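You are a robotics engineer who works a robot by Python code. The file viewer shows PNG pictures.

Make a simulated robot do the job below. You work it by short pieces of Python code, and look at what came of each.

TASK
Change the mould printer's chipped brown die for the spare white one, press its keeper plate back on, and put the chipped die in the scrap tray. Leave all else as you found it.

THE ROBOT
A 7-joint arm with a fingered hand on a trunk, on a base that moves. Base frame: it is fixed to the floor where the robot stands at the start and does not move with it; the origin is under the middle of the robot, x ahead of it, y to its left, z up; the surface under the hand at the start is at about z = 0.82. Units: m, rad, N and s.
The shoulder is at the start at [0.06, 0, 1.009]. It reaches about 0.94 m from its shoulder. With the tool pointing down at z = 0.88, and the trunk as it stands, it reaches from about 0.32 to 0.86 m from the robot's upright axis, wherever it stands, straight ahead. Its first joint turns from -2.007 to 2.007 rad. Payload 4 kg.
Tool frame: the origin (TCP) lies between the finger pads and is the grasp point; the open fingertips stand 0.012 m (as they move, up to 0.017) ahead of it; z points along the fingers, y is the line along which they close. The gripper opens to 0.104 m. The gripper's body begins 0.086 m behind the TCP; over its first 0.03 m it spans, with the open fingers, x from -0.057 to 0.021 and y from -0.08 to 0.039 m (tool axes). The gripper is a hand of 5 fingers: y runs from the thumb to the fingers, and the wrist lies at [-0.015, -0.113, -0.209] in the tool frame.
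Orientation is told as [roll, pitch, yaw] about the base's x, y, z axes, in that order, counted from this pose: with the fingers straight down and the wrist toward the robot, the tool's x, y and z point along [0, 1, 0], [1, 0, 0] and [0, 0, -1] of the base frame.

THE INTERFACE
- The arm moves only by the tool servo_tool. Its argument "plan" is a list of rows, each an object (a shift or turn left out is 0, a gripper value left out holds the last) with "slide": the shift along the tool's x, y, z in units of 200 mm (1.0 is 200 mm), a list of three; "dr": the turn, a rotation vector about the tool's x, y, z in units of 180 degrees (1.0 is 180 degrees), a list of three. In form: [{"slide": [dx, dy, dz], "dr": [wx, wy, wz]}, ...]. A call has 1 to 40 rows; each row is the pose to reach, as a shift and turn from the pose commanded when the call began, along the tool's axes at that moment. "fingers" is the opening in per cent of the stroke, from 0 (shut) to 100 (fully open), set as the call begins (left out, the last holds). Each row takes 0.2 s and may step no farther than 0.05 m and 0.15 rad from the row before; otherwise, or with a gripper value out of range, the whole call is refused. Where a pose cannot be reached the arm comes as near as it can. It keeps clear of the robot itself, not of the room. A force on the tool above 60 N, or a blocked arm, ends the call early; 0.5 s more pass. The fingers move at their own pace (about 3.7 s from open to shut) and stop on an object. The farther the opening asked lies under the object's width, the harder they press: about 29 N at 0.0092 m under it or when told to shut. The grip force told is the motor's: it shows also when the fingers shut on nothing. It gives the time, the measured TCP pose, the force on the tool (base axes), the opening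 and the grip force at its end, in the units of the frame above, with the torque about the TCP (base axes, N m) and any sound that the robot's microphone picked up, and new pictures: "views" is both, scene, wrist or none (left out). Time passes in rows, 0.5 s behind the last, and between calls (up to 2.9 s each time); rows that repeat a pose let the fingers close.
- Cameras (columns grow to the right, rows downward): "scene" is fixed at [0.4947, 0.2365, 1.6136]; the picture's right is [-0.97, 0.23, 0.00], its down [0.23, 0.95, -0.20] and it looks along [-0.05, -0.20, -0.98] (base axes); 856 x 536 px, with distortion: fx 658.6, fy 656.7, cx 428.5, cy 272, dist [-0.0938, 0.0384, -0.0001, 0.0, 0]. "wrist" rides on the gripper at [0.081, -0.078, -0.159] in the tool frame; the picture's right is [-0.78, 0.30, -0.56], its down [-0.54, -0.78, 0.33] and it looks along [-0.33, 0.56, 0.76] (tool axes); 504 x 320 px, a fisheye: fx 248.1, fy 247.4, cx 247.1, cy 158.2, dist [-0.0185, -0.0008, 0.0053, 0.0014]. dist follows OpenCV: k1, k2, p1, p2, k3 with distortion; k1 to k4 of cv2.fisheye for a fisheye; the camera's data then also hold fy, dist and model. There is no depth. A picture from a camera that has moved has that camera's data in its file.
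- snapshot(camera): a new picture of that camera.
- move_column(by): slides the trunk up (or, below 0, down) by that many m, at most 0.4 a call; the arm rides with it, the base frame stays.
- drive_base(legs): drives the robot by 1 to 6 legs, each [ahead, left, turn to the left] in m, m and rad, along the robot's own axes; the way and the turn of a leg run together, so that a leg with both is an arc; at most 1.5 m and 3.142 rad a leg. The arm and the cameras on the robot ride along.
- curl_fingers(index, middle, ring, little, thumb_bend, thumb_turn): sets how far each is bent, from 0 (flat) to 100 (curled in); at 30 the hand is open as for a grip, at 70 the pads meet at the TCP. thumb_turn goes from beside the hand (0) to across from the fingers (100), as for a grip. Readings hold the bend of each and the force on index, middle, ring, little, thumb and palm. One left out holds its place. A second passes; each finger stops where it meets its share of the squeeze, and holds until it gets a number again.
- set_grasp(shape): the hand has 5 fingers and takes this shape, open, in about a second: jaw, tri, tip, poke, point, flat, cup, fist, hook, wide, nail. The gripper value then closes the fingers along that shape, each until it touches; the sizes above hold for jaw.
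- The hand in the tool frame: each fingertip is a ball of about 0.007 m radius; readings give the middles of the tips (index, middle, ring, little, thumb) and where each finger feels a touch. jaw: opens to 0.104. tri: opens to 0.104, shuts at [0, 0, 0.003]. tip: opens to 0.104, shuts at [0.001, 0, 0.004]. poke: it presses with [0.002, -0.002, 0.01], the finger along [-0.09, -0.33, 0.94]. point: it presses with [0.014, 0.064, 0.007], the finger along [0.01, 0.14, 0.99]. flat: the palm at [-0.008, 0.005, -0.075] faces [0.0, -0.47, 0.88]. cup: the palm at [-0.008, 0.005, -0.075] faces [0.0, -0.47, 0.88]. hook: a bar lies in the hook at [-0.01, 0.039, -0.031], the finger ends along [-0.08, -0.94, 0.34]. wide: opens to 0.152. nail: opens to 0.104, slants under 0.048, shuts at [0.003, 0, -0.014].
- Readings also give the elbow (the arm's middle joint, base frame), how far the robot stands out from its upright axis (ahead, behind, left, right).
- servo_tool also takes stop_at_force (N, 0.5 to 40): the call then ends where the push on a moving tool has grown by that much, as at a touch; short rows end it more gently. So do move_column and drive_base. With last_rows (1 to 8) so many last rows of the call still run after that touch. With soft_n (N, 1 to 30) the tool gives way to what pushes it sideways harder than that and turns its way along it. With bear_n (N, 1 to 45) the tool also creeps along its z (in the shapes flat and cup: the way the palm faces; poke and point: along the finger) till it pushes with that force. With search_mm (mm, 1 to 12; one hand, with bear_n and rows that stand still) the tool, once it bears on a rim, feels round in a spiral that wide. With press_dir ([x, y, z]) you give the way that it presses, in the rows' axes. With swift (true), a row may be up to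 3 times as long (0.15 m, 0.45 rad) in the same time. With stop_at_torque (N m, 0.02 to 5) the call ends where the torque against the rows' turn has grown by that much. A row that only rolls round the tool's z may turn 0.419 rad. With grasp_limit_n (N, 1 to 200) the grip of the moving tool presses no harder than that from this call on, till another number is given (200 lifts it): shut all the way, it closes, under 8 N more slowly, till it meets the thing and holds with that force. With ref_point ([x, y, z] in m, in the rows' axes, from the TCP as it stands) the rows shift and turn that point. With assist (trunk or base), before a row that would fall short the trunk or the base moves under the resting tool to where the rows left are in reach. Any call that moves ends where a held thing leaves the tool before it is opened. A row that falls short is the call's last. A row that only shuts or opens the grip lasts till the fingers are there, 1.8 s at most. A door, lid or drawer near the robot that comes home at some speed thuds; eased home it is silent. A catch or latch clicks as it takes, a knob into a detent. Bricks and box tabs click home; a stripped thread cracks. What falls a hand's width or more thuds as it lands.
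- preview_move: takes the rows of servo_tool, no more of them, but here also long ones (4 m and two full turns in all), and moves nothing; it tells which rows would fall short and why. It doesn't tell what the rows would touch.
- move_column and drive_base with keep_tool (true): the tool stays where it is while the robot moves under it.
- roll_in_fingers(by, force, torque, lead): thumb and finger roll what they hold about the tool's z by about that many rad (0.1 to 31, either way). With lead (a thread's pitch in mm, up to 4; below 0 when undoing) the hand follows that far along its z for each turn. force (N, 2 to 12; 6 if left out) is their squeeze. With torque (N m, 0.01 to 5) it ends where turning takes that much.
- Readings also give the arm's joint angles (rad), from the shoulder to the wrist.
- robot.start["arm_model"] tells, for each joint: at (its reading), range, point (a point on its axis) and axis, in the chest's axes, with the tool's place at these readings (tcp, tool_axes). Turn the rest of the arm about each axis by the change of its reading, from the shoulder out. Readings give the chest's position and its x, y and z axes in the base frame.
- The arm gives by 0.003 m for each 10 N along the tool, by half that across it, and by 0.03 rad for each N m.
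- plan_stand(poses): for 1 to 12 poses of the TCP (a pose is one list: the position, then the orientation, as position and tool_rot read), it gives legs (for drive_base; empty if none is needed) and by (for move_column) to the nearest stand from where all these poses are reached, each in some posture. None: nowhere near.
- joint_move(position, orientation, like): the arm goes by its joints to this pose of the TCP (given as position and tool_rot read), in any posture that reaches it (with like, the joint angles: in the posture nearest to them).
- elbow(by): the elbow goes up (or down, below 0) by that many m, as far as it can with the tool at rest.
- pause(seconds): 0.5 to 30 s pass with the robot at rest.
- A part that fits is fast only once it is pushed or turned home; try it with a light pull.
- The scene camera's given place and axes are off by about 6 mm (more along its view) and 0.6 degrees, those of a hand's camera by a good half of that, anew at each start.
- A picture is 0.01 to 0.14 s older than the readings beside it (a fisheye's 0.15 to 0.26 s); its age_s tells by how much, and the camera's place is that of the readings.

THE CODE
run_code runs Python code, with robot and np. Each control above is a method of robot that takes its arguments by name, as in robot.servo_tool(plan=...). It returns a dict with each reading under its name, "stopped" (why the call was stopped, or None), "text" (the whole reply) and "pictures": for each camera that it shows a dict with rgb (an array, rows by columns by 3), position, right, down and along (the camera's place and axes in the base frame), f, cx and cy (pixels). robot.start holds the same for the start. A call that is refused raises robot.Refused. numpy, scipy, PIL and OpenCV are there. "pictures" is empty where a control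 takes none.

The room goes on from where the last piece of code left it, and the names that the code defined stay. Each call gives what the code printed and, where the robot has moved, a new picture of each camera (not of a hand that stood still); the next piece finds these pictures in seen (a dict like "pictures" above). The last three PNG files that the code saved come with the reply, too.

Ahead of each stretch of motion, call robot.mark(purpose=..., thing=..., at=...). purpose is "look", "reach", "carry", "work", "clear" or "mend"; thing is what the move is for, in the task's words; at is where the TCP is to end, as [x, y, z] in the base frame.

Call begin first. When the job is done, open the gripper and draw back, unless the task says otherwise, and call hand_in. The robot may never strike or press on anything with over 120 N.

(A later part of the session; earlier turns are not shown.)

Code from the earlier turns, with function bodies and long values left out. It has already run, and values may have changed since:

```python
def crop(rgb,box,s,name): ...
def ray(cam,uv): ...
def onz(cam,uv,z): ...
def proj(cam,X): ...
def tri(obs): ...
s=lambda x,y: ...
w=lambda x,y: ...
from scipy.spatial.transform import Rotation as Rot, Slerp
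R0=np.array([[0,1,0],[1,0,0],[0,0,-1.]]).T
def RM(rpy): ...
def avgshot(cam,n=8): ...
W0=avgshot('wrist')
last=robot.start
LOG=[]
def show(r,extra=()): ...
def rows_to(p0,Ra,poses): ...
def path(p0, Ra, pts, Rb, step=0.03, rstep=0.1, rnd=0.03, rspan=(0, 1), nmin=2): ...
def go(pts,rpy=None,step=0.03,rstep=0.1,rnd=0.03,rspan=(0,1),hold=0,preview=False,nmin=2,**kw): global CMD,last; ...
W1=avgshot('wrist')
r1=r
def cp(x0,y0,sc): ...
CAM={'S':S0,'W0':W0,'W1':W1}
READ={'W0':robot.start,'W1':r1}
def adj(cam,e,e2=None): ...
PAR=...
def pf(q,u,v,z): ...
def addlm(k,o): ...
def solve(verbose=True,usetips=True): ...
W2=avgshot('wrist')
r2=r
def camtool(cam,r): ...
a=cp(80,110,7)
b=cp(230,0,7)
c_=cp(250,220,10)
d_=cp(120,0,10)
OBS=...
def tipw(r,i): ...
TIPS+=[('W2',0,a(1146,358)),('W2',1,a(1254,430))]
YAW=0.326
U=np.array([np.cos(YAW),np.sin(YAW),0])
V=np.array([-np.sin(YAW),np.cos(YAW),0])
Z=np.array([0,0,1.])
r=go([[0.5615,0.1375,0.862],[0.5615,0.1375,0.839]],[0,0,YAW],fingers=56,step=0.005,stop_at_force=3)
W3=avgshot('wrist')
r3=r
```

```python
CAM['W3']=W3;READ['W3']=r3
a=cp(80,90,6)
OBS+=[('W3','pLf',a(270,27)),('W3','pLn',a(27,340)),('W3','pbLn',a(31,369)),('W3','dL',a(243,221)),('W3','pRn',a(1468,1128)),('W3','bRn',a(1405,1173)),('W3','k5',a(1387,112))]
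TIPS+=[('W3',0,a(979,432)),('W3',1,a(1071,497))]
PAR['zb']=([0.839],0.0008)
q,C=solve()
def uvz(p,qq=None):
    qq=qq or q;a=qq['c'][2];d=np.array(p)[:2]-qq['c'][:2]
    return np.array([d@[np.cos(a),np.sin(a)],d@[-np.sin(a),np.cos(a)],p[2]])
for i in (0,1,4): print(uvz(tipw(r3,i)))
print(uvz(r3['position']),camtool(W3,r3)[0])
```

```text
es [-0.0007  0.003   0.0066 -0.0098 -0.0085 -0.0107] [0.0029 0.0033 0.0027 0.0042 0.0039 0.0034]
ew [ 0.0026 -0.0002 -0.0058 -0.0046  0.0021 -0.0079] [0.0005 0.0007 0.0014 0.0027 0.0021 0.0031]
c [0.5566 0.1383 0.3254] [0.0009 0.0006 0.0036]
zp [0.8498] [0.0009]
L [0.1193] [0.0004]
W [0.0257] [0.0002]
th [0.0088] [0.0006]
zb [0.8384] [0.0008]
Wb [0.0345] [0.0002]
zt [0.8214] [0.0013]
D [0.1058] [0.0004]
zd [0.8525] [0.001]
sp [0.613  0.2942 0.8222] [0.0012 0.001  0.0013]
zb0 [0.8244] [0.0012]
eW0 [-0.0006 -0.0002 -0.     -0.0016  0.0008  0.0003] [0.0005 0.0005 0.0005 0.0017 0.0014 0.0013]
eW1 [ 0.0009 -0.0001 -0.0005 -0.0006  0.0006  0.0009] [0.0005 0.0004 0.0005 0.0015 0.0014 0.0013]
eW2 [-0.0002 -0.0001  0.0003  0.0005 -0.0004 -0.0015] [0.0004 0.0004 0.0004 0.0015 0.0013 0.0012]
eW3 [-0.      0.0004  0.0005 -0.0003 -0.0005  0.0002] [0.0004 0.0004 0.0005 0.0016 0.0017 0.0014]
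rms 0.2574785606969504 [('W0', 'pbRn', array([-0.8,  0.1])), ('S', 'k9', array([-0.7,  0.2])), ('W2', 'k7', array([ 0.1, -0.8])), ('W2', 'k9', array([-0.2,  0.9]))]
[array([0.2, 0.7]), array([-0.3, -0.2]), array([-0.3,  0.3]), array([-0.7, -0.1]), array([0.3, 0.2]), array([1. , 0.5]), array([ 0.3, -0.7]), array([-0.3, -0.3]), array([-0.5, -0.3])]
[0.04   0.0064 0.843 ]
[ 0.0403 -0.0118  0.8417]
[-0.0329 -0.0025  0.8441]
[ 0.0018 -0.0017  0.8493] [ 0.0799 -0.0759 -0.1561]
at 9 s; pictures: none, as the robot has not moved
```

```python
RS=Rot.from_matrix([camtool(CAM[k],READ[k])[1] for k in READ]).mean().as_matrix()
def tcpc(cam):
    A=np.stack([cam['right'],cam['down'],cam['along']],1);R=A@RS.T
    return cam['position']-R@np.array([0.081,-0.078,-0.1588]),Rot.from_matrix(R@R0.T).as_euler('xyz')
for k in READ: print(tcpc(CAM[k]),READ[k]['position'],READ[k]['tool_rot'])
PAR['zb']=([0.8372],0.0006)
q,C=solve()
for i in (0,1,4): print(uvz(tipw(r3,i)))
print(uvz(tcpc(W3)[0]))
print(robot.preview_move(plan=[{'slide':[0,0,0]}])['text'])
```

```text
(array([ 0.4983, -0.024 ,  1.018 ]), array([-0.0002, -0.0002, -0.0004])) [0.4975, -0.0247, 1.0176] [0.0, -0.001, 0.0]
(array([0.5477, 0.1284, 0.9705]), array([-0.0007,  0.0022,  0.2969])) [0.5487, 0.1276, 0.9709] [-0.003, 0.003, 0.294]
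(array([0.5571, 0.1371, 0.8767]), array([0.0021, 0.0053, 0.3219])) [0.5567, 0.1379, 0.878] [0.005, 0.005, 0.322]
(array([0.5611, 0.1368, 0.8465]), array([0.0038, 0.0048, 0.3196])) [0.5589, 0.1373, 0.8493] [0.003, 0.005, 0.322]
es [-0.0012  0.0029  0.0068 -0.01   -0.009  -0.0106] [0.0029 0.0033 0.0027 0.0042 0.0039 0.0034]
ew [ 0.0026 -0.0001 -0.0045 -0.0043  0.0022 -0.0076] [0.0005 0.0007 0.0013 0.0027 0.0021 0.0031]
c [0.5577 0.138  0.3254] [0.0008 0.0006 0.0036]
zp [0.8484] [0.0007]
L [0.1195] [0.0004]
W [0.0258] [0.0001]
th [0.0088] [0.0006]
zb [0.837] [0.0006]
Wb [0.0345] [0.0002]
zt [0.82] [0.0012]
D [0.106] [0.0004]
zd [0.8511] [0.0008]
sp [0.6141 0.2941 0.8207] [0.0011 0.001  0.0012]
zb0 [0.823] [0.0011]
eW0 [-0.0006 -0.0002  0.     -0.0015  0.0008  0.0003] [0.0005 0.0005 0.0005 0.0017 0.0014 0.0013]
eW1 [ 0.0009 -0.0001 -0.0005 -0.0006  0.0006  0.0009] [0.0004 0.0004 0.0005 0.0015 0.0014 0.0013]
eW2 [-0.0001 -0.0001  0.0002  0.0004 -0.0003 -0.0014] [0.0004 0.0004 0.0004 0.0015 0.0013 0.0012]
eW3 [-0.      0.0004  0.0005 -0.0002 -0.0004  0.0002] [0.0004 0.0004 0.0004 0.0016 0.0017 0.0014]
rms 0.2569209923332098 [('W0', 'pbRn', array([-0.8,  0.1])), ('W2', 'k7', array([ 0.1, -0.7])), ('W2', 'k9', array([-0.2,  0.9]))]
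[array([0.1, 0.7]), array([-0.3, -0.2]), array([-0.3,  0.2]), array([-0.7, -0.2]), array([0.4, 0.2]), array([0.9, 0.5]), array([ 0.4, -0.6]), array([-0.3, -0.3]), array([-0.5, -0.2])]
[0.0391 0.007  0.843 ]
[ 0.0394 -0.0112  0.8417]
[-0.0337 -0.0019  0.8441]
[ 0.0029 -0.0022  0.8465]
every row is in reach
fingertips at the last pose, as now bent (base frame): [[0.592, 0.157, 0.845], [0.598, 0.14, 0.845], [0.562, 0.111, 0.904], [0.565, 0.099, 0.911], [0.526, 0.125, 0.846]]
at 9 s; pictures: scene, wrist
```

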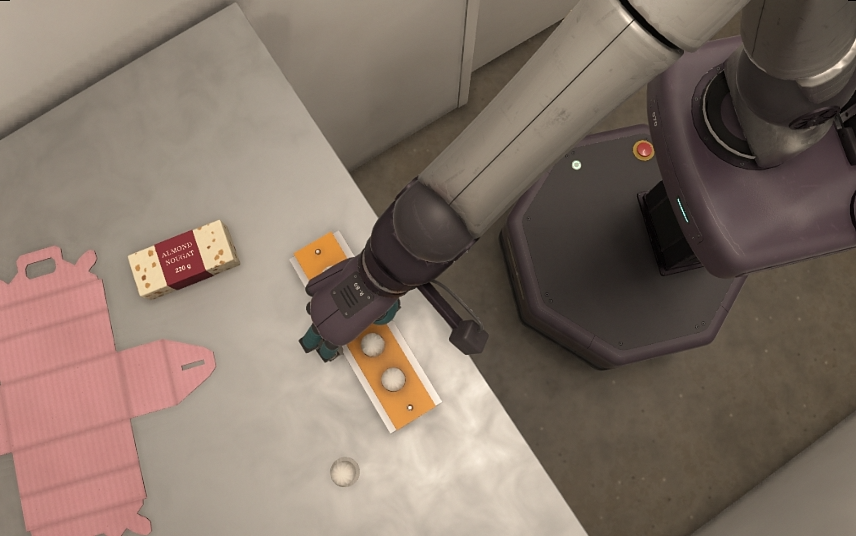

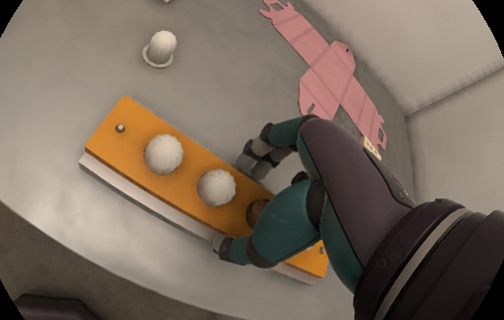

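```python
CMD=[np.array([0.5615,0.1375,0.8486]),RM([0,0,YAW])]
G=CMD[0]-0.003*U+0.0018*V+0.0005*Z
robot.mark(purpose='reach',thing='keeper plate',at=G.tolist())
r=go(G,fingers=35,hold=5);print(r['text'])
W4=avgshot('wrist');S4=avgshot('scene');r4=r;print(G,tcpc(W4))
crop(W4['rgb'],(80,90,330,290),6,'c.png')
crop(S4['rgb'],(260,220,460,450),5,'a.png')
```

```text
time_s: 10.3
position: [0.5572, 0.1368, 0.8506]
tool_rot: [0.0, 0.002, 0.322]
contact_force: [2.0, -0.8, 2.2]
mean force: [2.07, 0.2, 2.57]
ft_torque: [-0.02, -0.11, -0.11]
finger_gap: 0.0445
gripper_force: 26.3
shape: tri
bend: [49.0, 48.0, 100.0, 100.0, 55.0, 100.0]
finger forces: [12.0, 15.5, 0.0, 0.1, 23.4, 0.0]
fingertips: [[0.0083, 0.0334, 0.004], [-0.0088, 0.0366, 0.0046], [-0.0251, -0.0063, -0.0641], [-0.0372, -0.0076, -0.0694], [0.0, -0.032, 0.0028]]
touch: [[0.0121, 0.0351, 0.0121], [-0.0061, 0.0348, 0.0123], -, -, [-0.005, -0.0332, 0.0102]]
joint angles: [0.002, 0.504, 0.265, 1.906, -0.442, 0.11, 0.29]
elbow: [0.2275, 0.0009, 1.3143]
joints allow a turn about the tool's z of: [3.316, -3.316]
trunk travel left (down, up): [-0.589, 0.401]
robot x, y, heading: [0.0014, 0.0012, -0.001]
stands out: [0.628, 0.276, 0.276, 0.276]
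chest position: [0.0015, 0.0016, 1.0098]
chest axes: [[1.0, 0.0, -0.0015], [0.0, 1.0, -0.0009], [0.0015, 0.0009, 1.0]]
[0.5581 0.1382 0.8491] (array([0.5578, 0.1371, 0.8488]), array([-0.0004, -0.0007,  0.3211]))
at 10 s; pictures: scene, wrist, c.png, a.png
```

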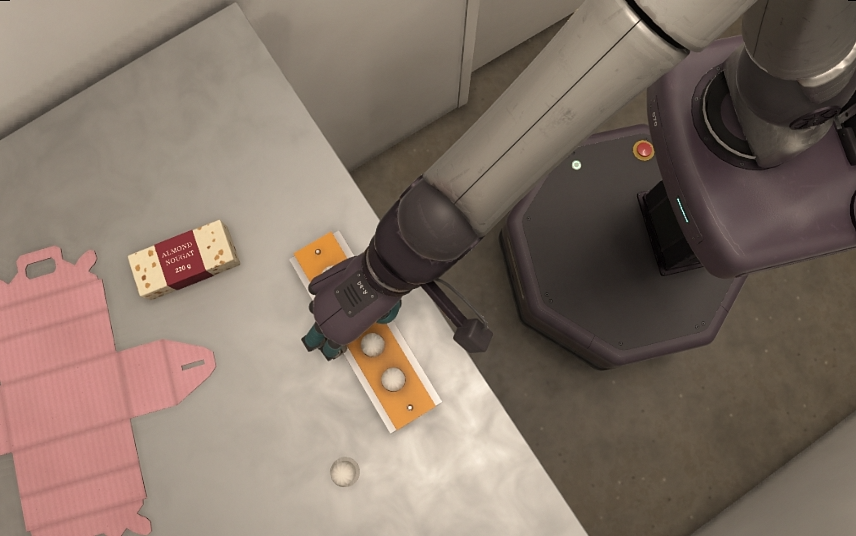

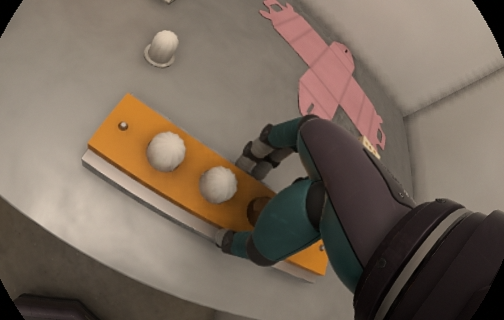

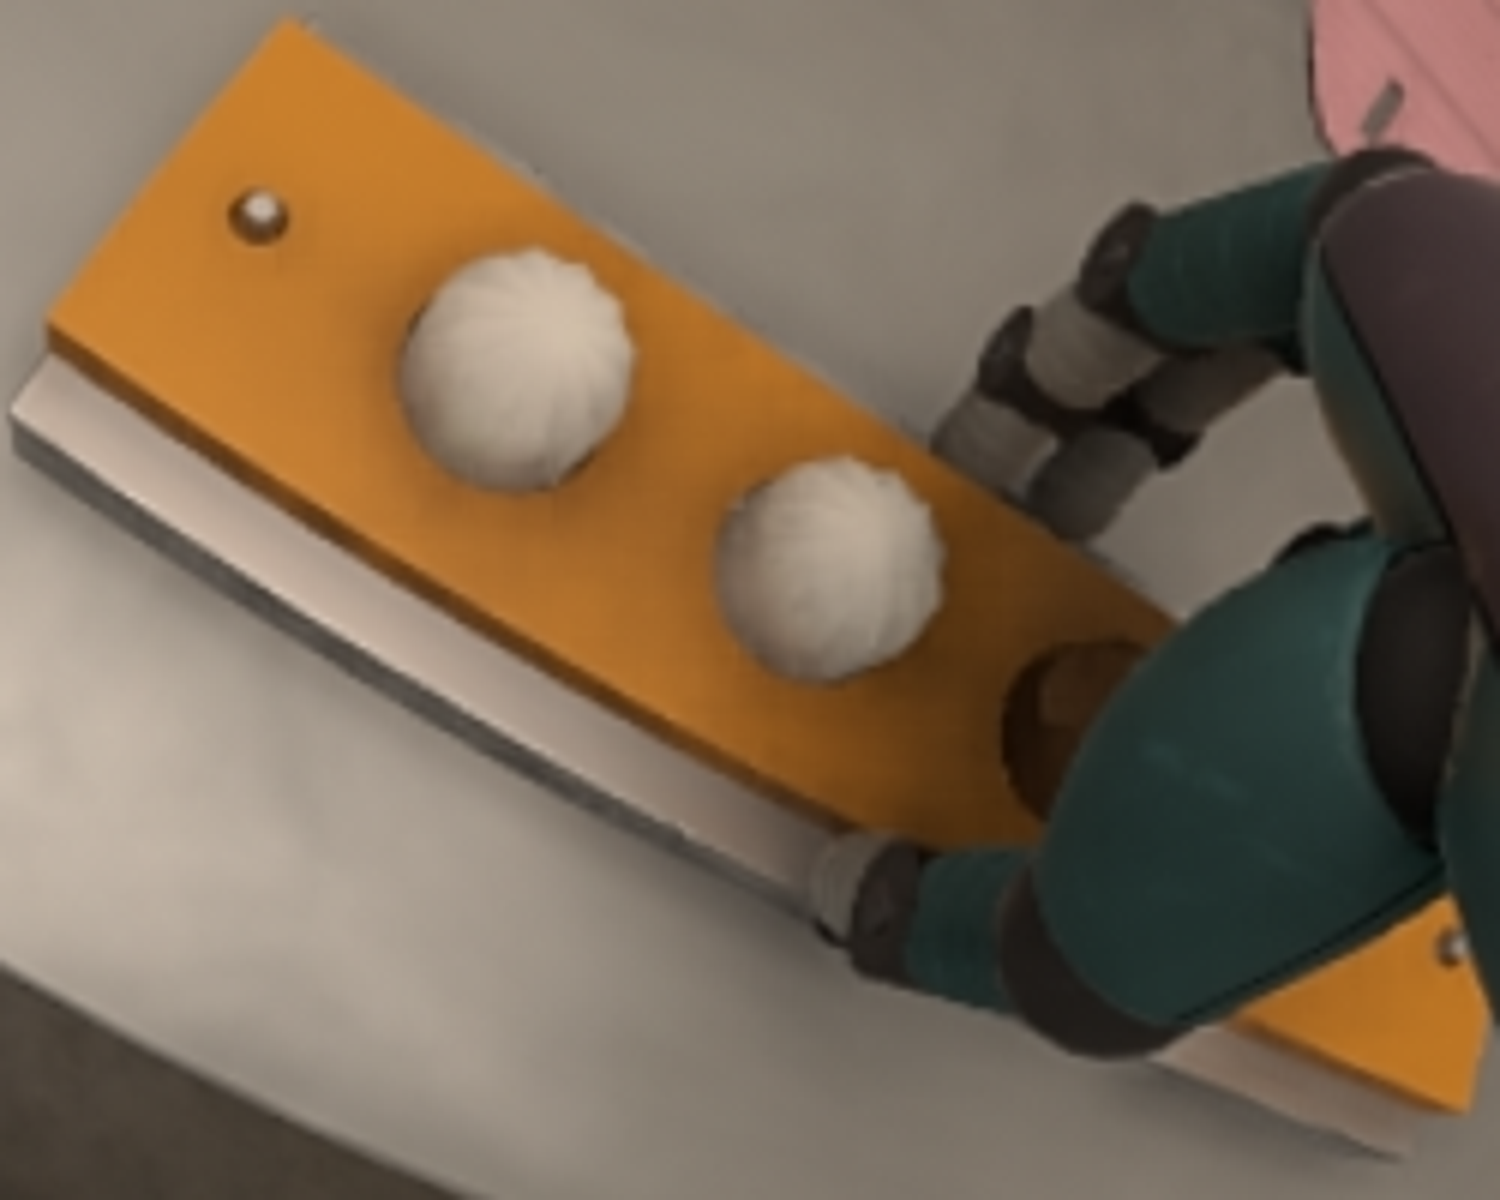

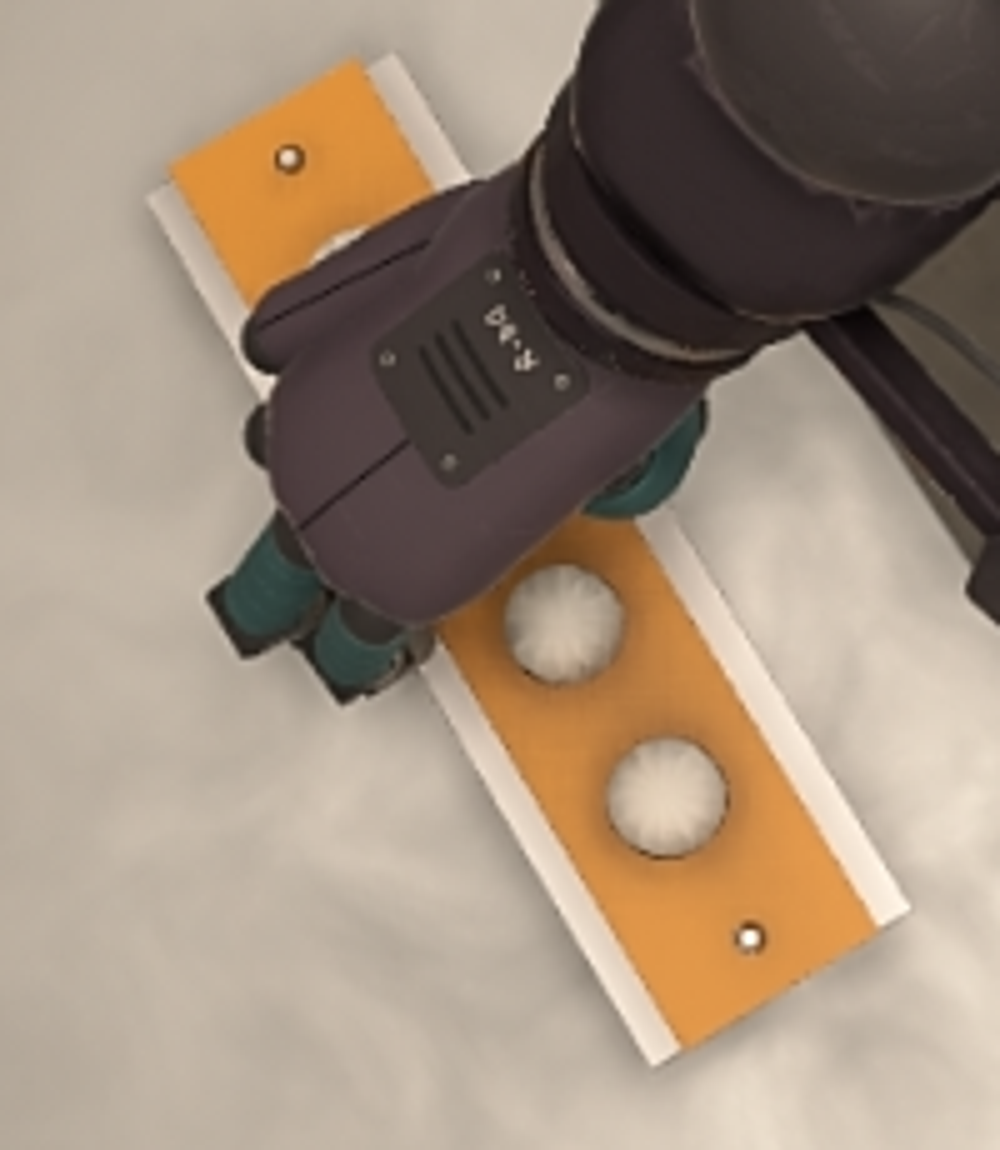

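```python
PIT=-0.022
G=CMD[0]+0.0008*U+0.0008*V+0.0027*Z
robot.mark(purpose='mend',thing='keeper plate',at=G.tolist())
r=go(CMD[0],fingers=56,nmin=2);show(r,('fingertips','touch'))
r=go(G,[0,PIT,YAW+0.002],nmin=2);show(r,('fingertips','touch'))
r=go(G,fingers=30,nmin=5);print(r['text'])
W4=avgshot('wrist');S4=avgshot('scene');r4=r;print(G,tcpc(W4))
crop(W4['rgb'],(80,90,330,290),6,'c.png')
```

```text
stopped None | time_s 11.7 | position [0.5569, 0.1373, 0.8505] | tool_rot [0.0, -0.001, 0.325] | contact_force [-0.2, -1.2, 3.3] | ft_torque [0.01, -0.08, -0.05] | finger_gap 0.059 | gripper_force 0.0 | finger forces [0.0, 3.2, 0.1, 0.0, 0.0, 0.1] | fingertips [[0.0079, 0.0374, 0.0044], [-0.0088, 0.0366, 0.0046], [-0.0258, -0.0067, -0.0553], [-0.0362, -0.009, -0.0622], [0.0, -0.0383, 0.0029]] | touch [None, [-0.008, 0.035, 0.0115], None, None, None] | 
stopped None | time_s 12.6 | position [0.5571, 0.1388, 0.8531] | tool_rot [0.003, -0.018, 0.323] | contact_force [1.1, -0.5, 0.1] | ft_torque [0.0, -0.03, 0.01] | finger_gap 0.0586 | gripper_force 0.1 | finger forces [0.1, 0.0, 0.0, 0.0, 0.0, 0.0] | fingertips [[0.0082, 0.0361, 0.0035], [-0.0079, 0.0355, 0.0036], [-0.0258, -0.0067, -0.0553], [-0.0362, -0.009, -0.0622], [0.0, -0.0383, 0.0029]] | touch None | 
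time_s: 14.5
position: [0.5572, 0.1387, 0.853]
tool_rot: [0.003, -0.018, 0.323]
contact_force: [0.9, 0.4, 0.2]
mean force: [0.77, 0.33, 0.16]
ft_torque: [-0.03, 0.05, 0.01]
finger_gap: 0.0396
gripper_force: 26.7
shape: tri
bend: [53.0, 53.0, 100.0, 100.0, 55.0, 100.0]
finger forces: [14.3, 14.4, 0.0, 0.0, 28.0, 0.0]
fingertips: [[0.0092, 0.0301, 0.0038], [-0.0084, 0.0298, 0.0036], [-0.0249, -0.0045, -0.0648], [-0.0367, -0.0068, -0.0701], [-0.0009, -0.0307, 0.0026]]
touch: [[0.0087, 0.026, 0.0046], [-0.0091, 0.0254, 0.0041], -, -, [-0.0002, -0.0268, 0.0032]]
joint angles: [-0.005, 0.497, 0.258, 1.916, -0.442, 0.087, 0.295]
elbow: [0.227, 0.0014, 1.3153]
joints allow a turn about the tool's z of: [3.491, -3.491]
trunk travel left (down, up): [-0.589, 0.401]
robot x, y, heading: [0.0014, 0.0012, -0.001]
stands out: [0.624, 0.276, 0.276, 0.276]
chest position: [0.0015, 0.0016, 1.0098]
chest axes: [[1.0, 0.0, -0.0015], [0.0, 1.0, -0.0009], [0.0015, 0.0009, 1.0]]
[0.5586 0.1393 0.8518] (array([0.5575, 0.139 , 0.8508]), array([ 0.0049, -0.0178,  0.3256]))
at 15 s; pictures: scene, wrist, c.png
```

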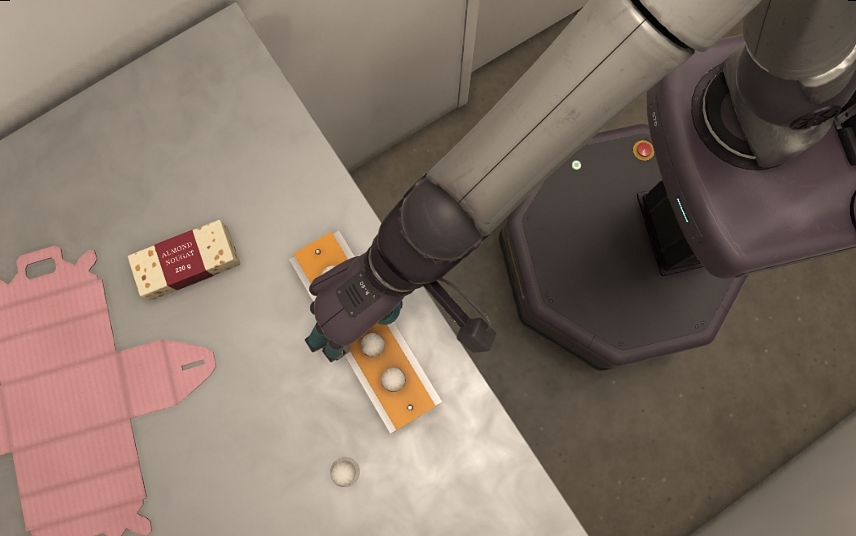

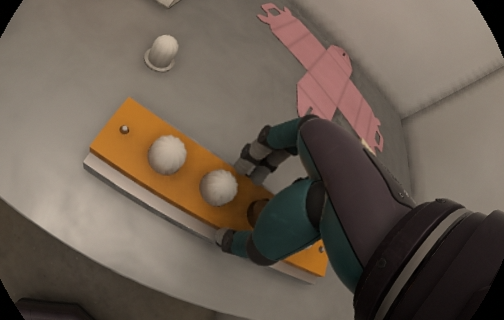

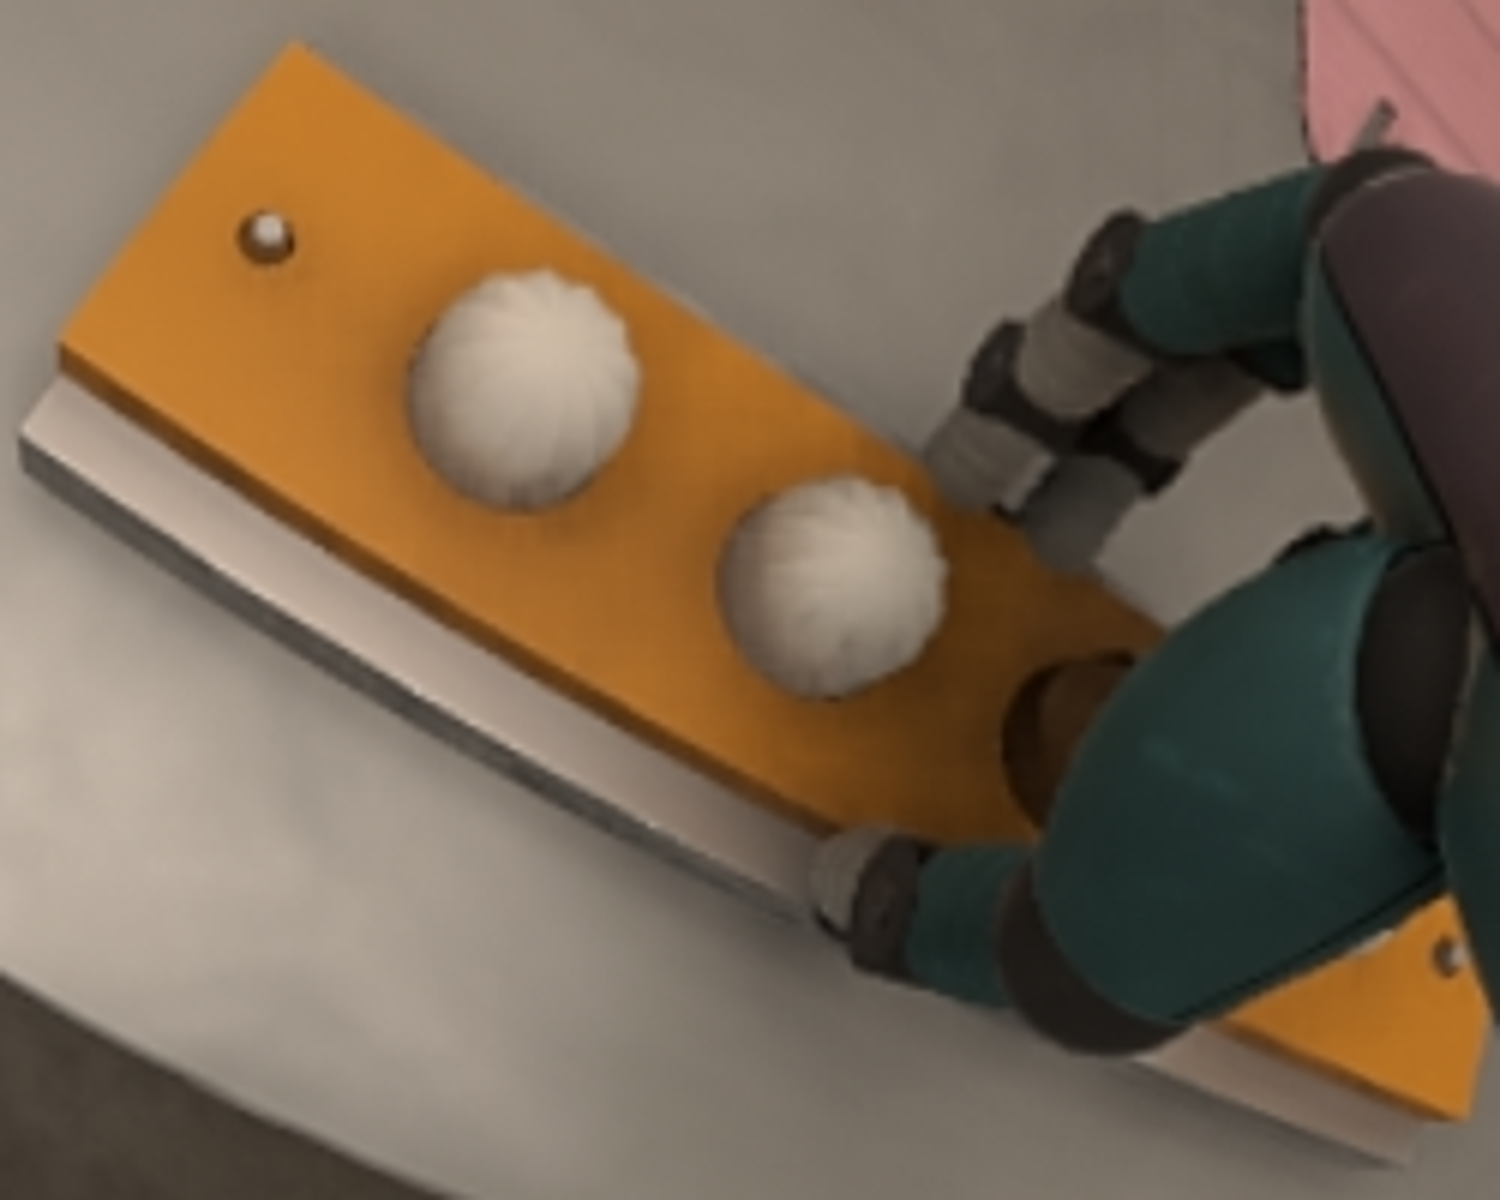

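```python
G0=G.copy()
robot.mark(purpose='work',thing='keeper plate',at=(G0+0.05*Z).tolist())
r=go(G0+0.008*Z,step=0.002,stop_at_force=25);print(r['text'])
W5=avgshot('wrist');S5=avgshot('scene');r5=r;print(CMD[0],tcpc(W5))
crop(W5['rgb'],(80,90,330,290),6,'c.png')
crop(S5['rgb'],(260,220,460,450),5,'a.png')
```

```text
time_s: 16.3
position: [0.5587, 0.1393, 0.8605]
tool_rot: [0.003, -0.018, 0.323]
contact_force: [0.6, 0.2, -0.5]
ft_torque: [-0.03, -0.01, -0.01]
finger_gap: 0.0388
gripper_force: 24.2
shape: tri
bend: [53.0, 53.0, 100.0, 100.0, 55.0, 100.0]
finger forces: [12.7, 12.2, 0.0, 0.0, 24.9, 0.0]
fingertips: [[0.0093, 0.0291, 0.0043], [-0.0087, 0.0291, 0.004], [-0.0265, -0.004, -0.0646], [-0.0367, -0.0047, -0.0705], [-0.0009, -0.0307, 0.0026]]
touch: [[0.0087, 0.0252, 0.004], [-0.0091, 0.0251, 0.0036], -, -, [0.0001, -0.0267, 0.0031]]
joint angles: [0.017, 0.483, 0.284, 1.913, -0.436, 0.108, 0.286]
elbow: [0.2238, -0.0042, 1.3178]
joints allow a turn about the tool's z of: [3.316, -3.316]
trunk travel left (down, up): [-0.589, 0.401]
robot x, y, heading: [0.0014, 0.0012, -0.001]
stands out: [0.624, 0.276, 0.276, 0.276]
chest position: [0.0014, 0.0016, 1.0098]
chest axes: [[1.0, 0.0, -0.0014], [0.0, 1.0, -0.0009], [0.0014, 0.0009, 1.0]]
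heard: pop
[0.5586 0.1393 0.8598] (array([0.5577, 0.1384, 0.8585]), array([ 0.0034, -0.0203,  0.3244]))
at 16 s; pictures: scene, wrist, c.png, a.png
```

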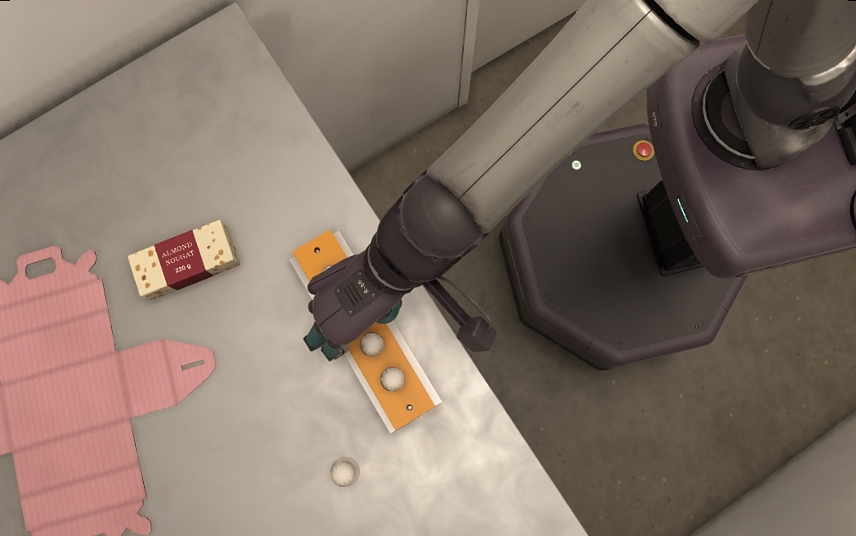

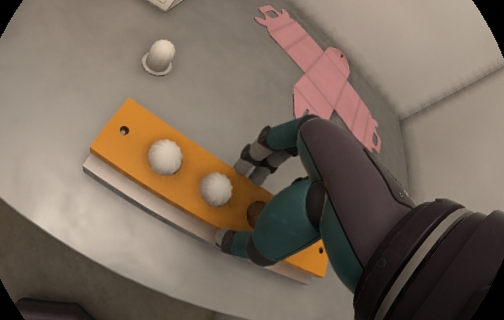

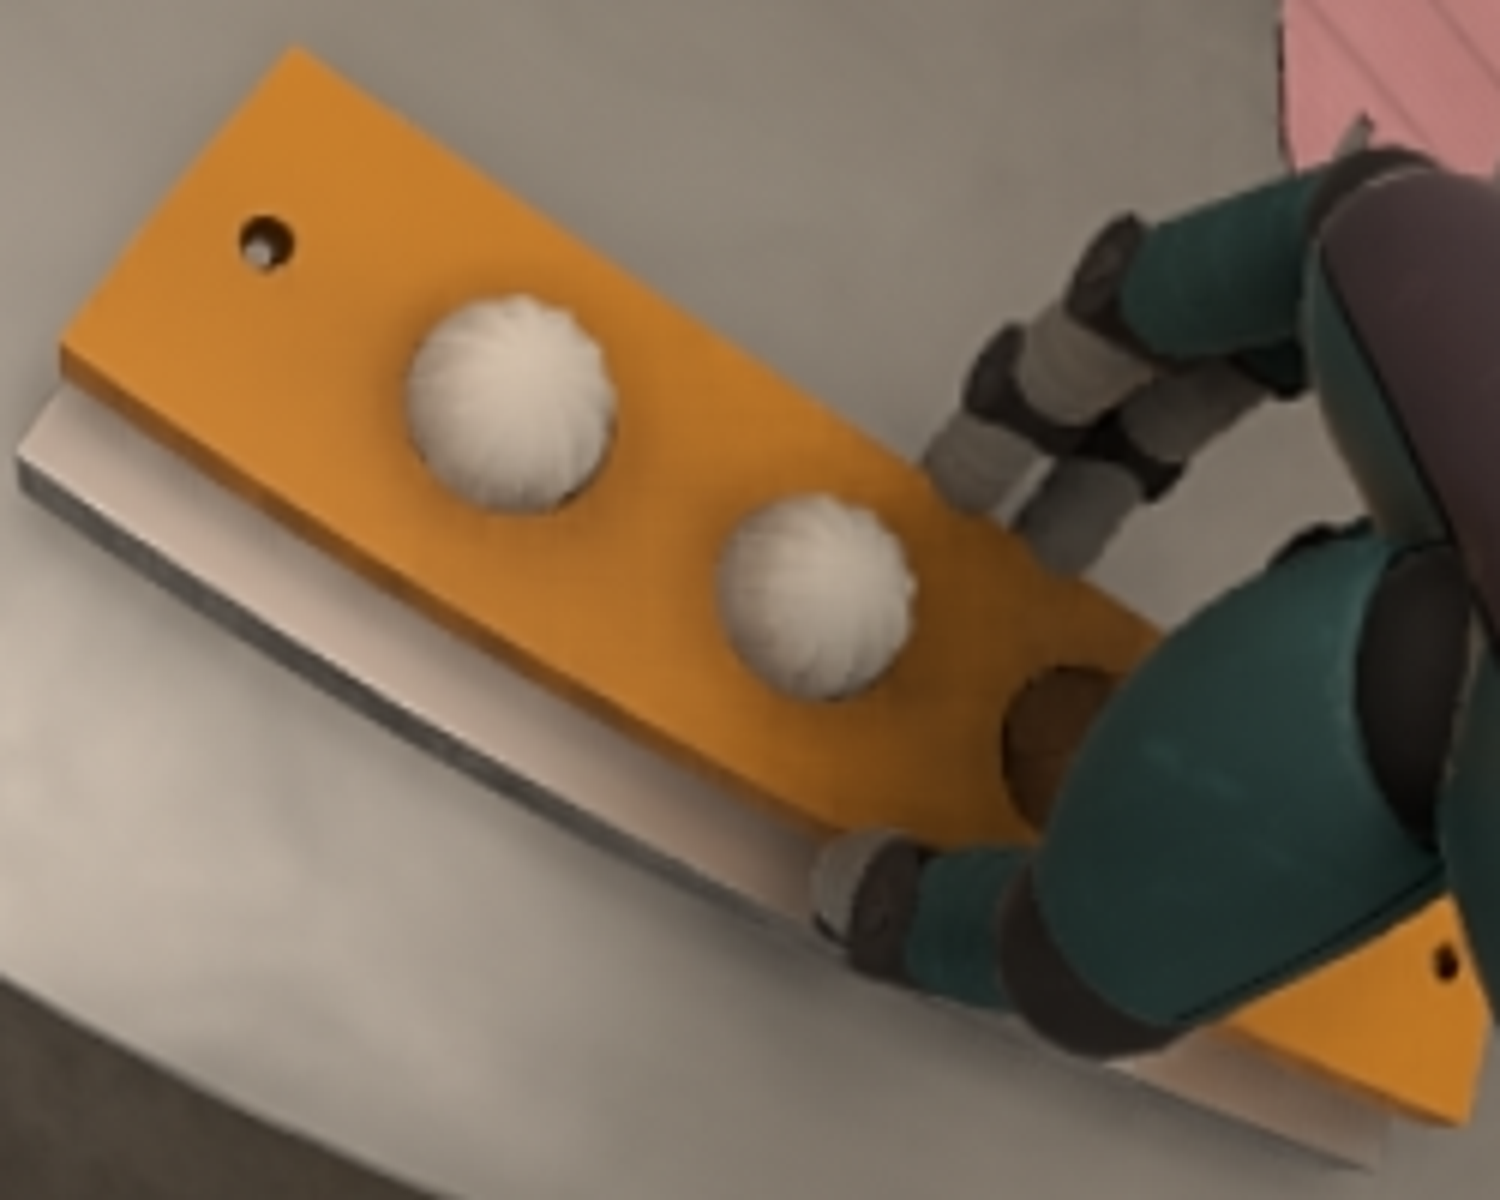

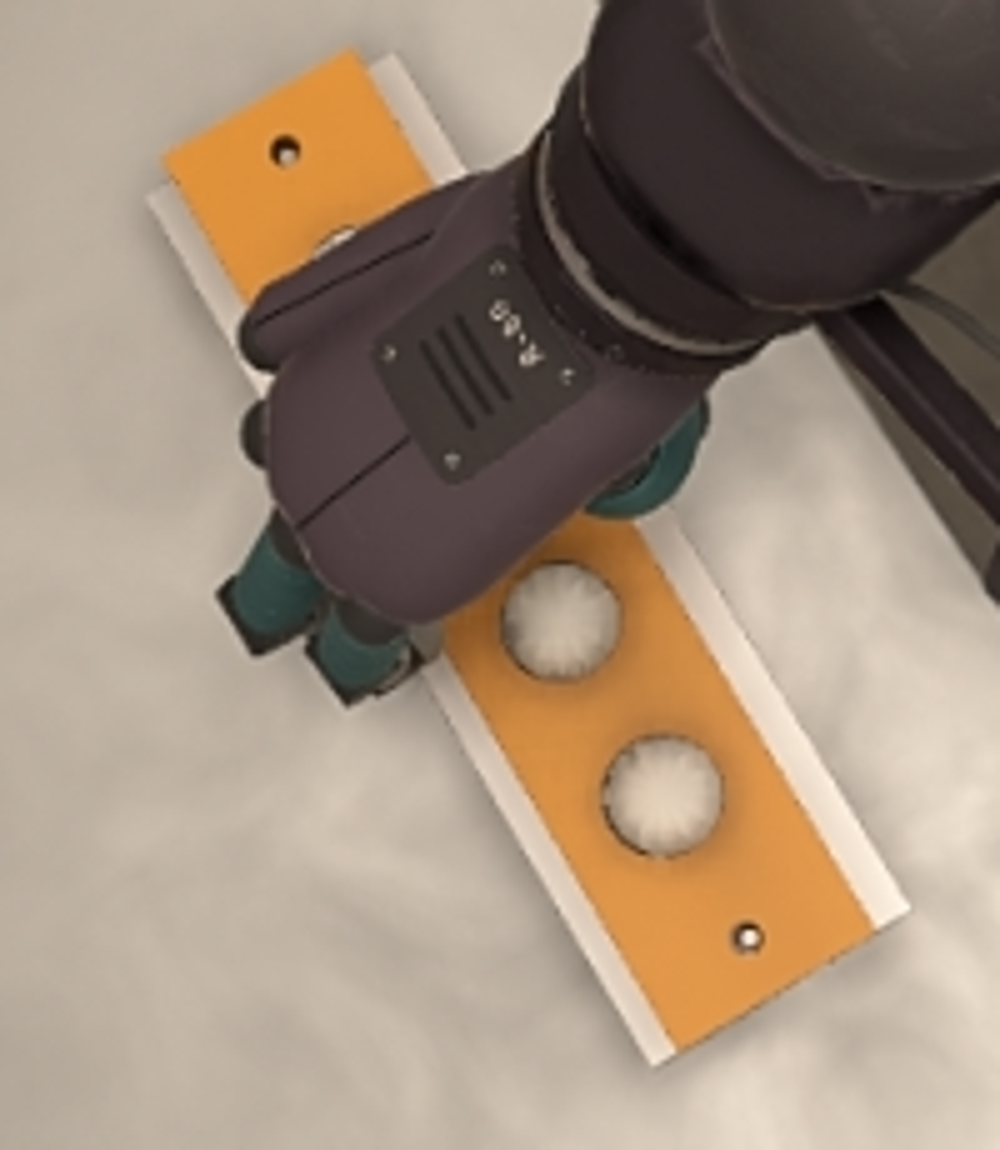

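```python
def dense(W,rnd):
    D=[W[0]]
    for i in range(1,len(W)-1):
        a,b,c=W[i-1],W[i],W[i+1]
        la,lc=np.linalg.norm(a-b),np.linalg.norm(c-b)
        r=min(rnd,la*(1 if i==1 else 0.5),lc*(1 if i==len(W)-2 else 0.5))
        A=b+(a-b)/la*r;C_=b+(c-b)/lc*r
        for t in np.linspace(0,1,12): D.append((1-t)**2*A+2*t*(1-t)*b+t*t*C_)
    D.append(W[-1]);D=np.array(D)
    return D,np.r_[0,np.cumsum(np.linalg.norm(np.diff(D,axis=0),axis=1))]
def flow(pts,rpy=None,vmax=0.032,v0=0.005,d0=0.0,v1=0.004,d1=0.0,rnd=0.03,rspan=(0,1),hold=0,preview=False,acc=0.006,**kw):
    # steps per row: v0 over the first d0, v1 over the last d1
    global last,CMD
    pts=np.array(pts,float).reshape(-1,3);p0,Ra=CMD
    Rb=Ra if rpy is None else (RM(rpy) if np.ndim(rpy)==1 else rpy)
    D,L=dense([p0]+list(pts),rnd);T=L[-1]
    ss=np.linspace(0,T,2000)
    v=np.minimum(vmax,np.minimum(np.sqrt(v0**2+2*acc*np.maximum(ss-d0,0)),np.sqrt(v1**2+2*acc*np.maximum(T-d1-ss,0))))
    t=np.r_[0,np.cumsum(np.diff(ss)/v[1:])];n=int(np.ceil(t[-1]))
    rv=Rot.from_matrix(Ra.T@Rb).as_rotvec();poses=[]
    for i in range(1,n+1):
        s_=np.interp(i*t[-1]/n,t,ss);qq=np.clip((s_/T-rspan[0])/(rspan[1]-rspan[0]),0,1)
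        poses.append((np.array([np.interp(s_,L,D[:,k]) for k in range(3)]),Ra@Rot.from_rotvec(rv*qq).as_matrix()))
    poses+=[poses[-1]]*hold
    plan=rows_to(p0,Ra,poses)
    if preview: print(len(plan),robot.preview_move(plan=plan)['text']);return
    r=robot.servo_tool(plan=plan,**kw);last=r;LOG.append(r)
    if r['stopped']:
        P_=np.stack([np.interp(ss,L,D[:,k]) for k in range(3)],1)
        i=np.argmin(np.linalg.norm(P_-np.array(r['position']),axis=1));CMD=[P_[i],Rb]
    else: CMD=[pts[-1].copy(),Rb]
    return r
PARK=G0-0.265*V+0.005*U; PARK[2]=G0[2]-0.017
print(uvz(q['n4']),uvz(q['n3']),uvz(onz(C['S'],(237,3),0.82)),uvz(onz(C['S'],(587,535),0.82)))
top=0.925
pts=[[*G0[:2],top],[*PARK[:2],top],PARK+0.010*Z]
flow(pts,d0=0.02,preview=True)
robot.mark(purpose='carry',thing='keeper plate',at=PARK.tolist())
r=flow(pts,d0=0.02);show(r,('touch',))
W6=avgshot('wrist');r6=r
if not r['stopped']:
    r=flow(PARK-0.006*Z,vmax=0.002,v0=0.002,v1=0.002,stop_at_force=3);print(r['text'])
W7=avgshot('wrist');S7=avgshot('scene');r7=r;print(CMD[0],tcpc(W7))
crop(W7['rgb'],(0,0,504,320),3,'c.png')
crop(S7['rgb'],(260,220,460,450),5,'a.png')
```

```text
[ 0.0907 -0.1504  0.8499] [ 0.0818 -0.2019  0.8524] [-0.0736 -0.4764  0.82  ] [-0.0977  0.3366  0.82  ]
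20 every row is in reach
fingertips at the last pose, as now bent (base frame): [[0.672, -0.093, 0.842], [0.678, -0.11, 0.842], [0.651, -0.137, 0.91], [0.653, -0.148, 0.915], [0.618, -0.121, 0.841]]
stopped None | time_s 21.7 | position [0.6464, -0.1096, 0.845] | tool_rot [0.003, -0.02, 0.323] | contact_force [-0.4, 0.1, -0.7] | ft_torque [-0.01, -0.01, 0.0] | finger_gap 0.0393 | gripper_force 25.0 | finger forces [12.2, 12.7, 0.0, 0.0, 24.9, 0.0] | touch [[0.0077, 0.0254, 0.0036], [-0.0084, 0.0243, 0.0042], None, None, [-0.0009, -0.0272, 0.0031]] | 
time_s: 24.0
position: [0.6478, -0.1101, 0.8339]
tool_rot: [0.003, -0.018, 0.323]
contact_force: [0.1, -0.5, -0.7]
ft_torque: [0.0, 0.0, -0.02]
finger_gap: 0.0393
gripper_force: 25.5
shape: tri
bend: [53.0, 53.0, 100.0, 100.0, 55.0, 100.0]
finger forces: [12.6, 12.2, 0.1, 0.0, 24.7, 0.1]
fingertips: [[0.0079, 0.0291, 0.004], [-0.008, 0.0291, 0.0048], [-0.0265, -0.004, -0.0646], [-0.0367, -0.0047, -0.0705], [0.0003, -0.0313, 0.0033]]
touch: [[0.0096, 0.0254, 0.0039], [-0.0078, 0.0253, 0.0039], -, -, [0.0005, -0.0265, 0.0031]]
joint angles: [0.812, 0.887, 0.74, 1.518, -0.298, 0.368, -0.511]
elbow: [0.2446, -0.1971, 1.2276]
joints allow a turn about the tool's z of: [3.142, -1.92]
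trunk travel left (down, up): [-0.589, 0.401]
robot x, y, heading: [0.0014, 0.0012, -0.001]
stands out: [0.713, 0.276, 0.276, 0.276]
chest position: [0.0017, -0.0006, 1.0088]
chest axes: [[1.0, 0.0, -0.0016], [0.0, 1.0, 0.0003], [0.0016, -0.0003, 1.0]]
stopped in row 8: the force on the tool changed by as much as was asked; the commanded pose now lies on the row's line, as far along as the tool got
[ 0.6482 -0.1102  0.8339] (array([ 0.6467, -0.1111,  0.8325]), array([ 0.0059, -0.0197,  0.3238]))
at 24 s; pictures: scene, wrist, c.png, a.png
```

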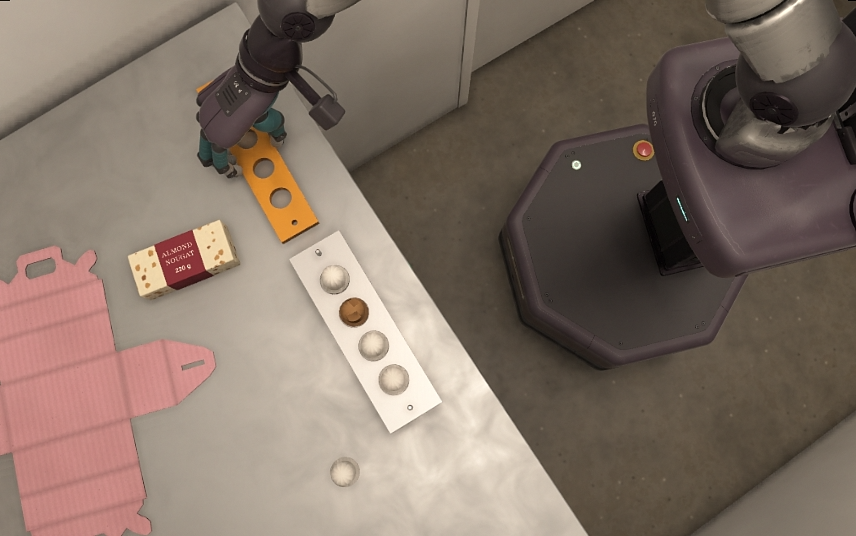

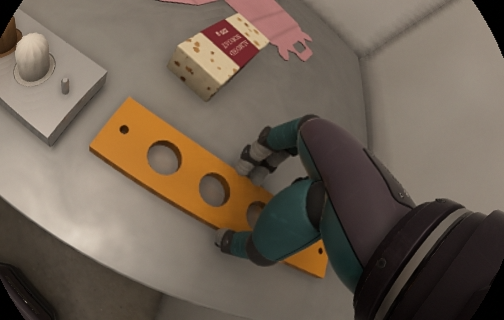

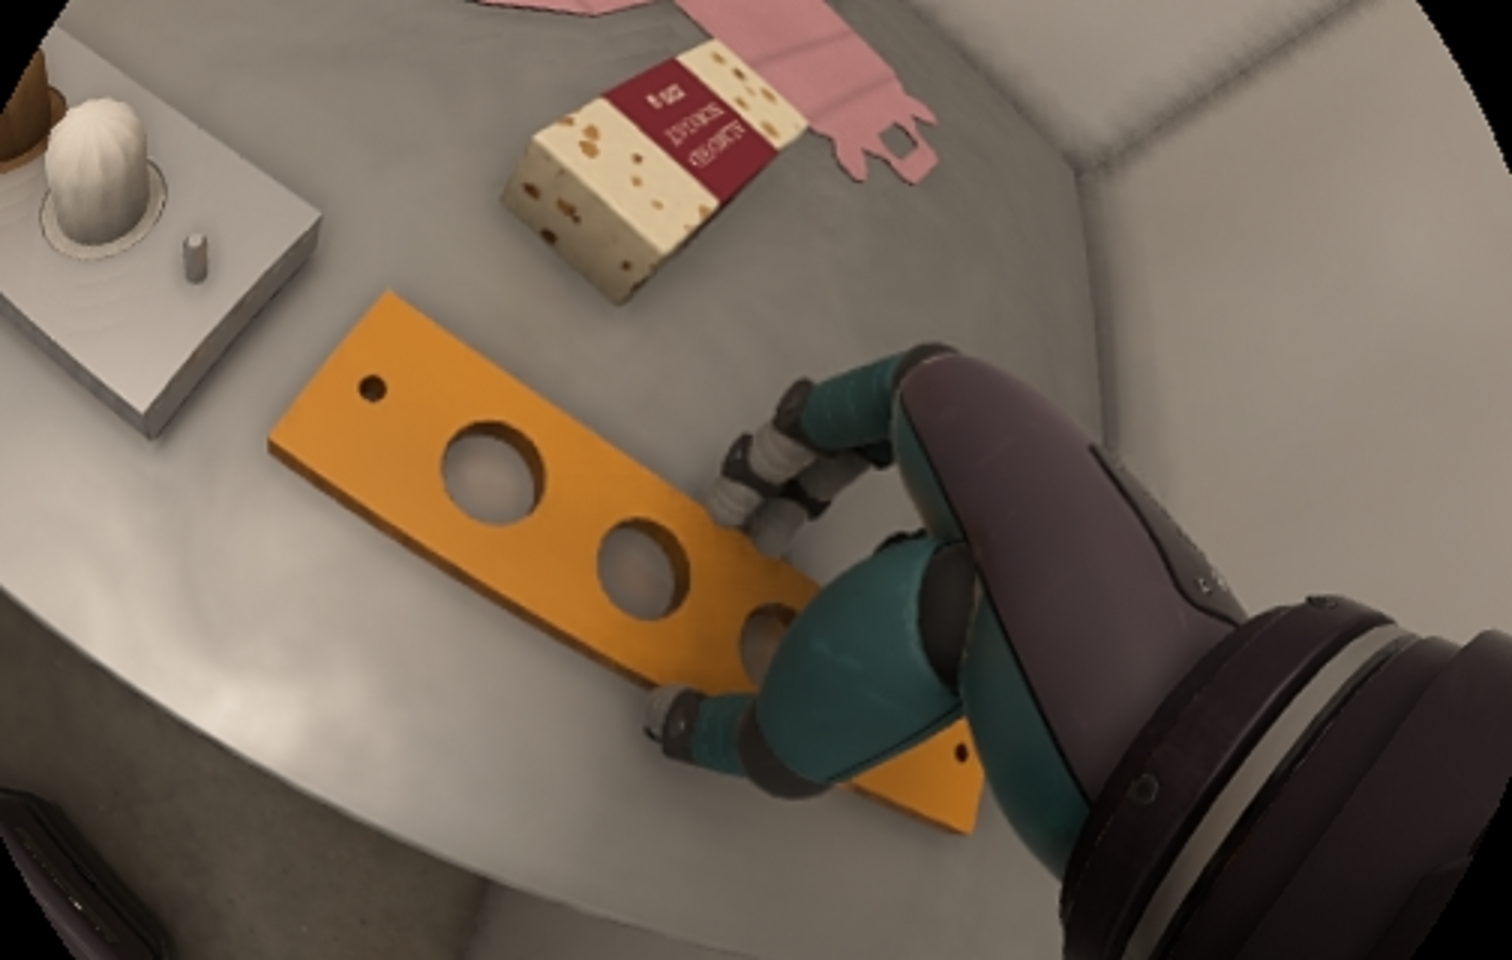

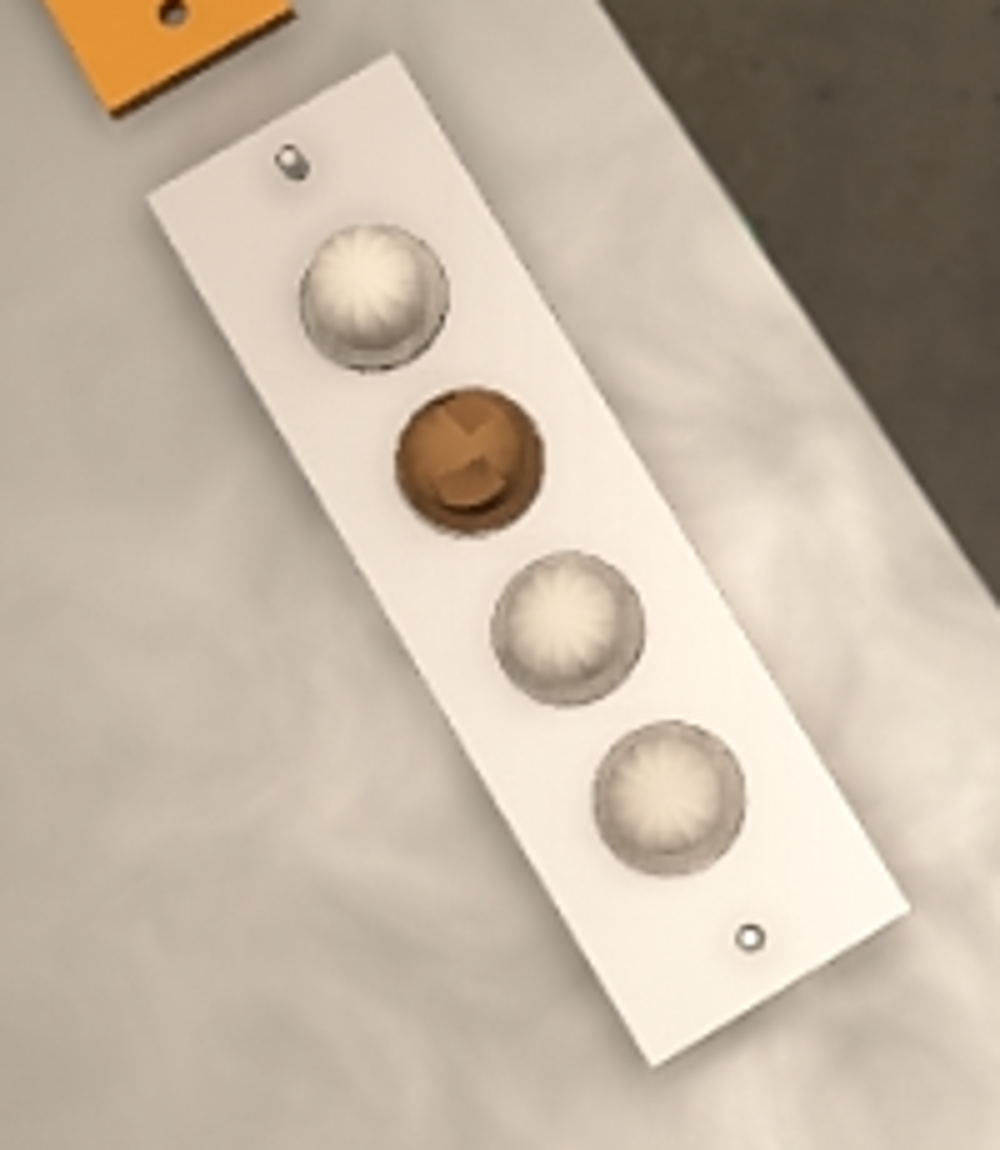

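```python
crop(W7['rgb'],(0,0,150,160),8,'c.png')
crop(W7['rgb'],(155,0,325,110),8,'b.png')
sC=cp(260,220,5)
for uv in ((374,297),(470,460),(568,628),(669,797)): print(uvz(onz(C['S'],sC(*uv),q['zb'][0])))
print(uvz(q['sp']))
```

```text
[-0.0003 -0.0697  0.837 ]
[-0.0003 -0.0238  0.837 ]
[-0.0001  0.0225  0.837 ]
[-0.0003  0.0684  0.837 ]
[0.1034 0.1299 0.8207]
at 24 s; pictures: c.png, b.png
```

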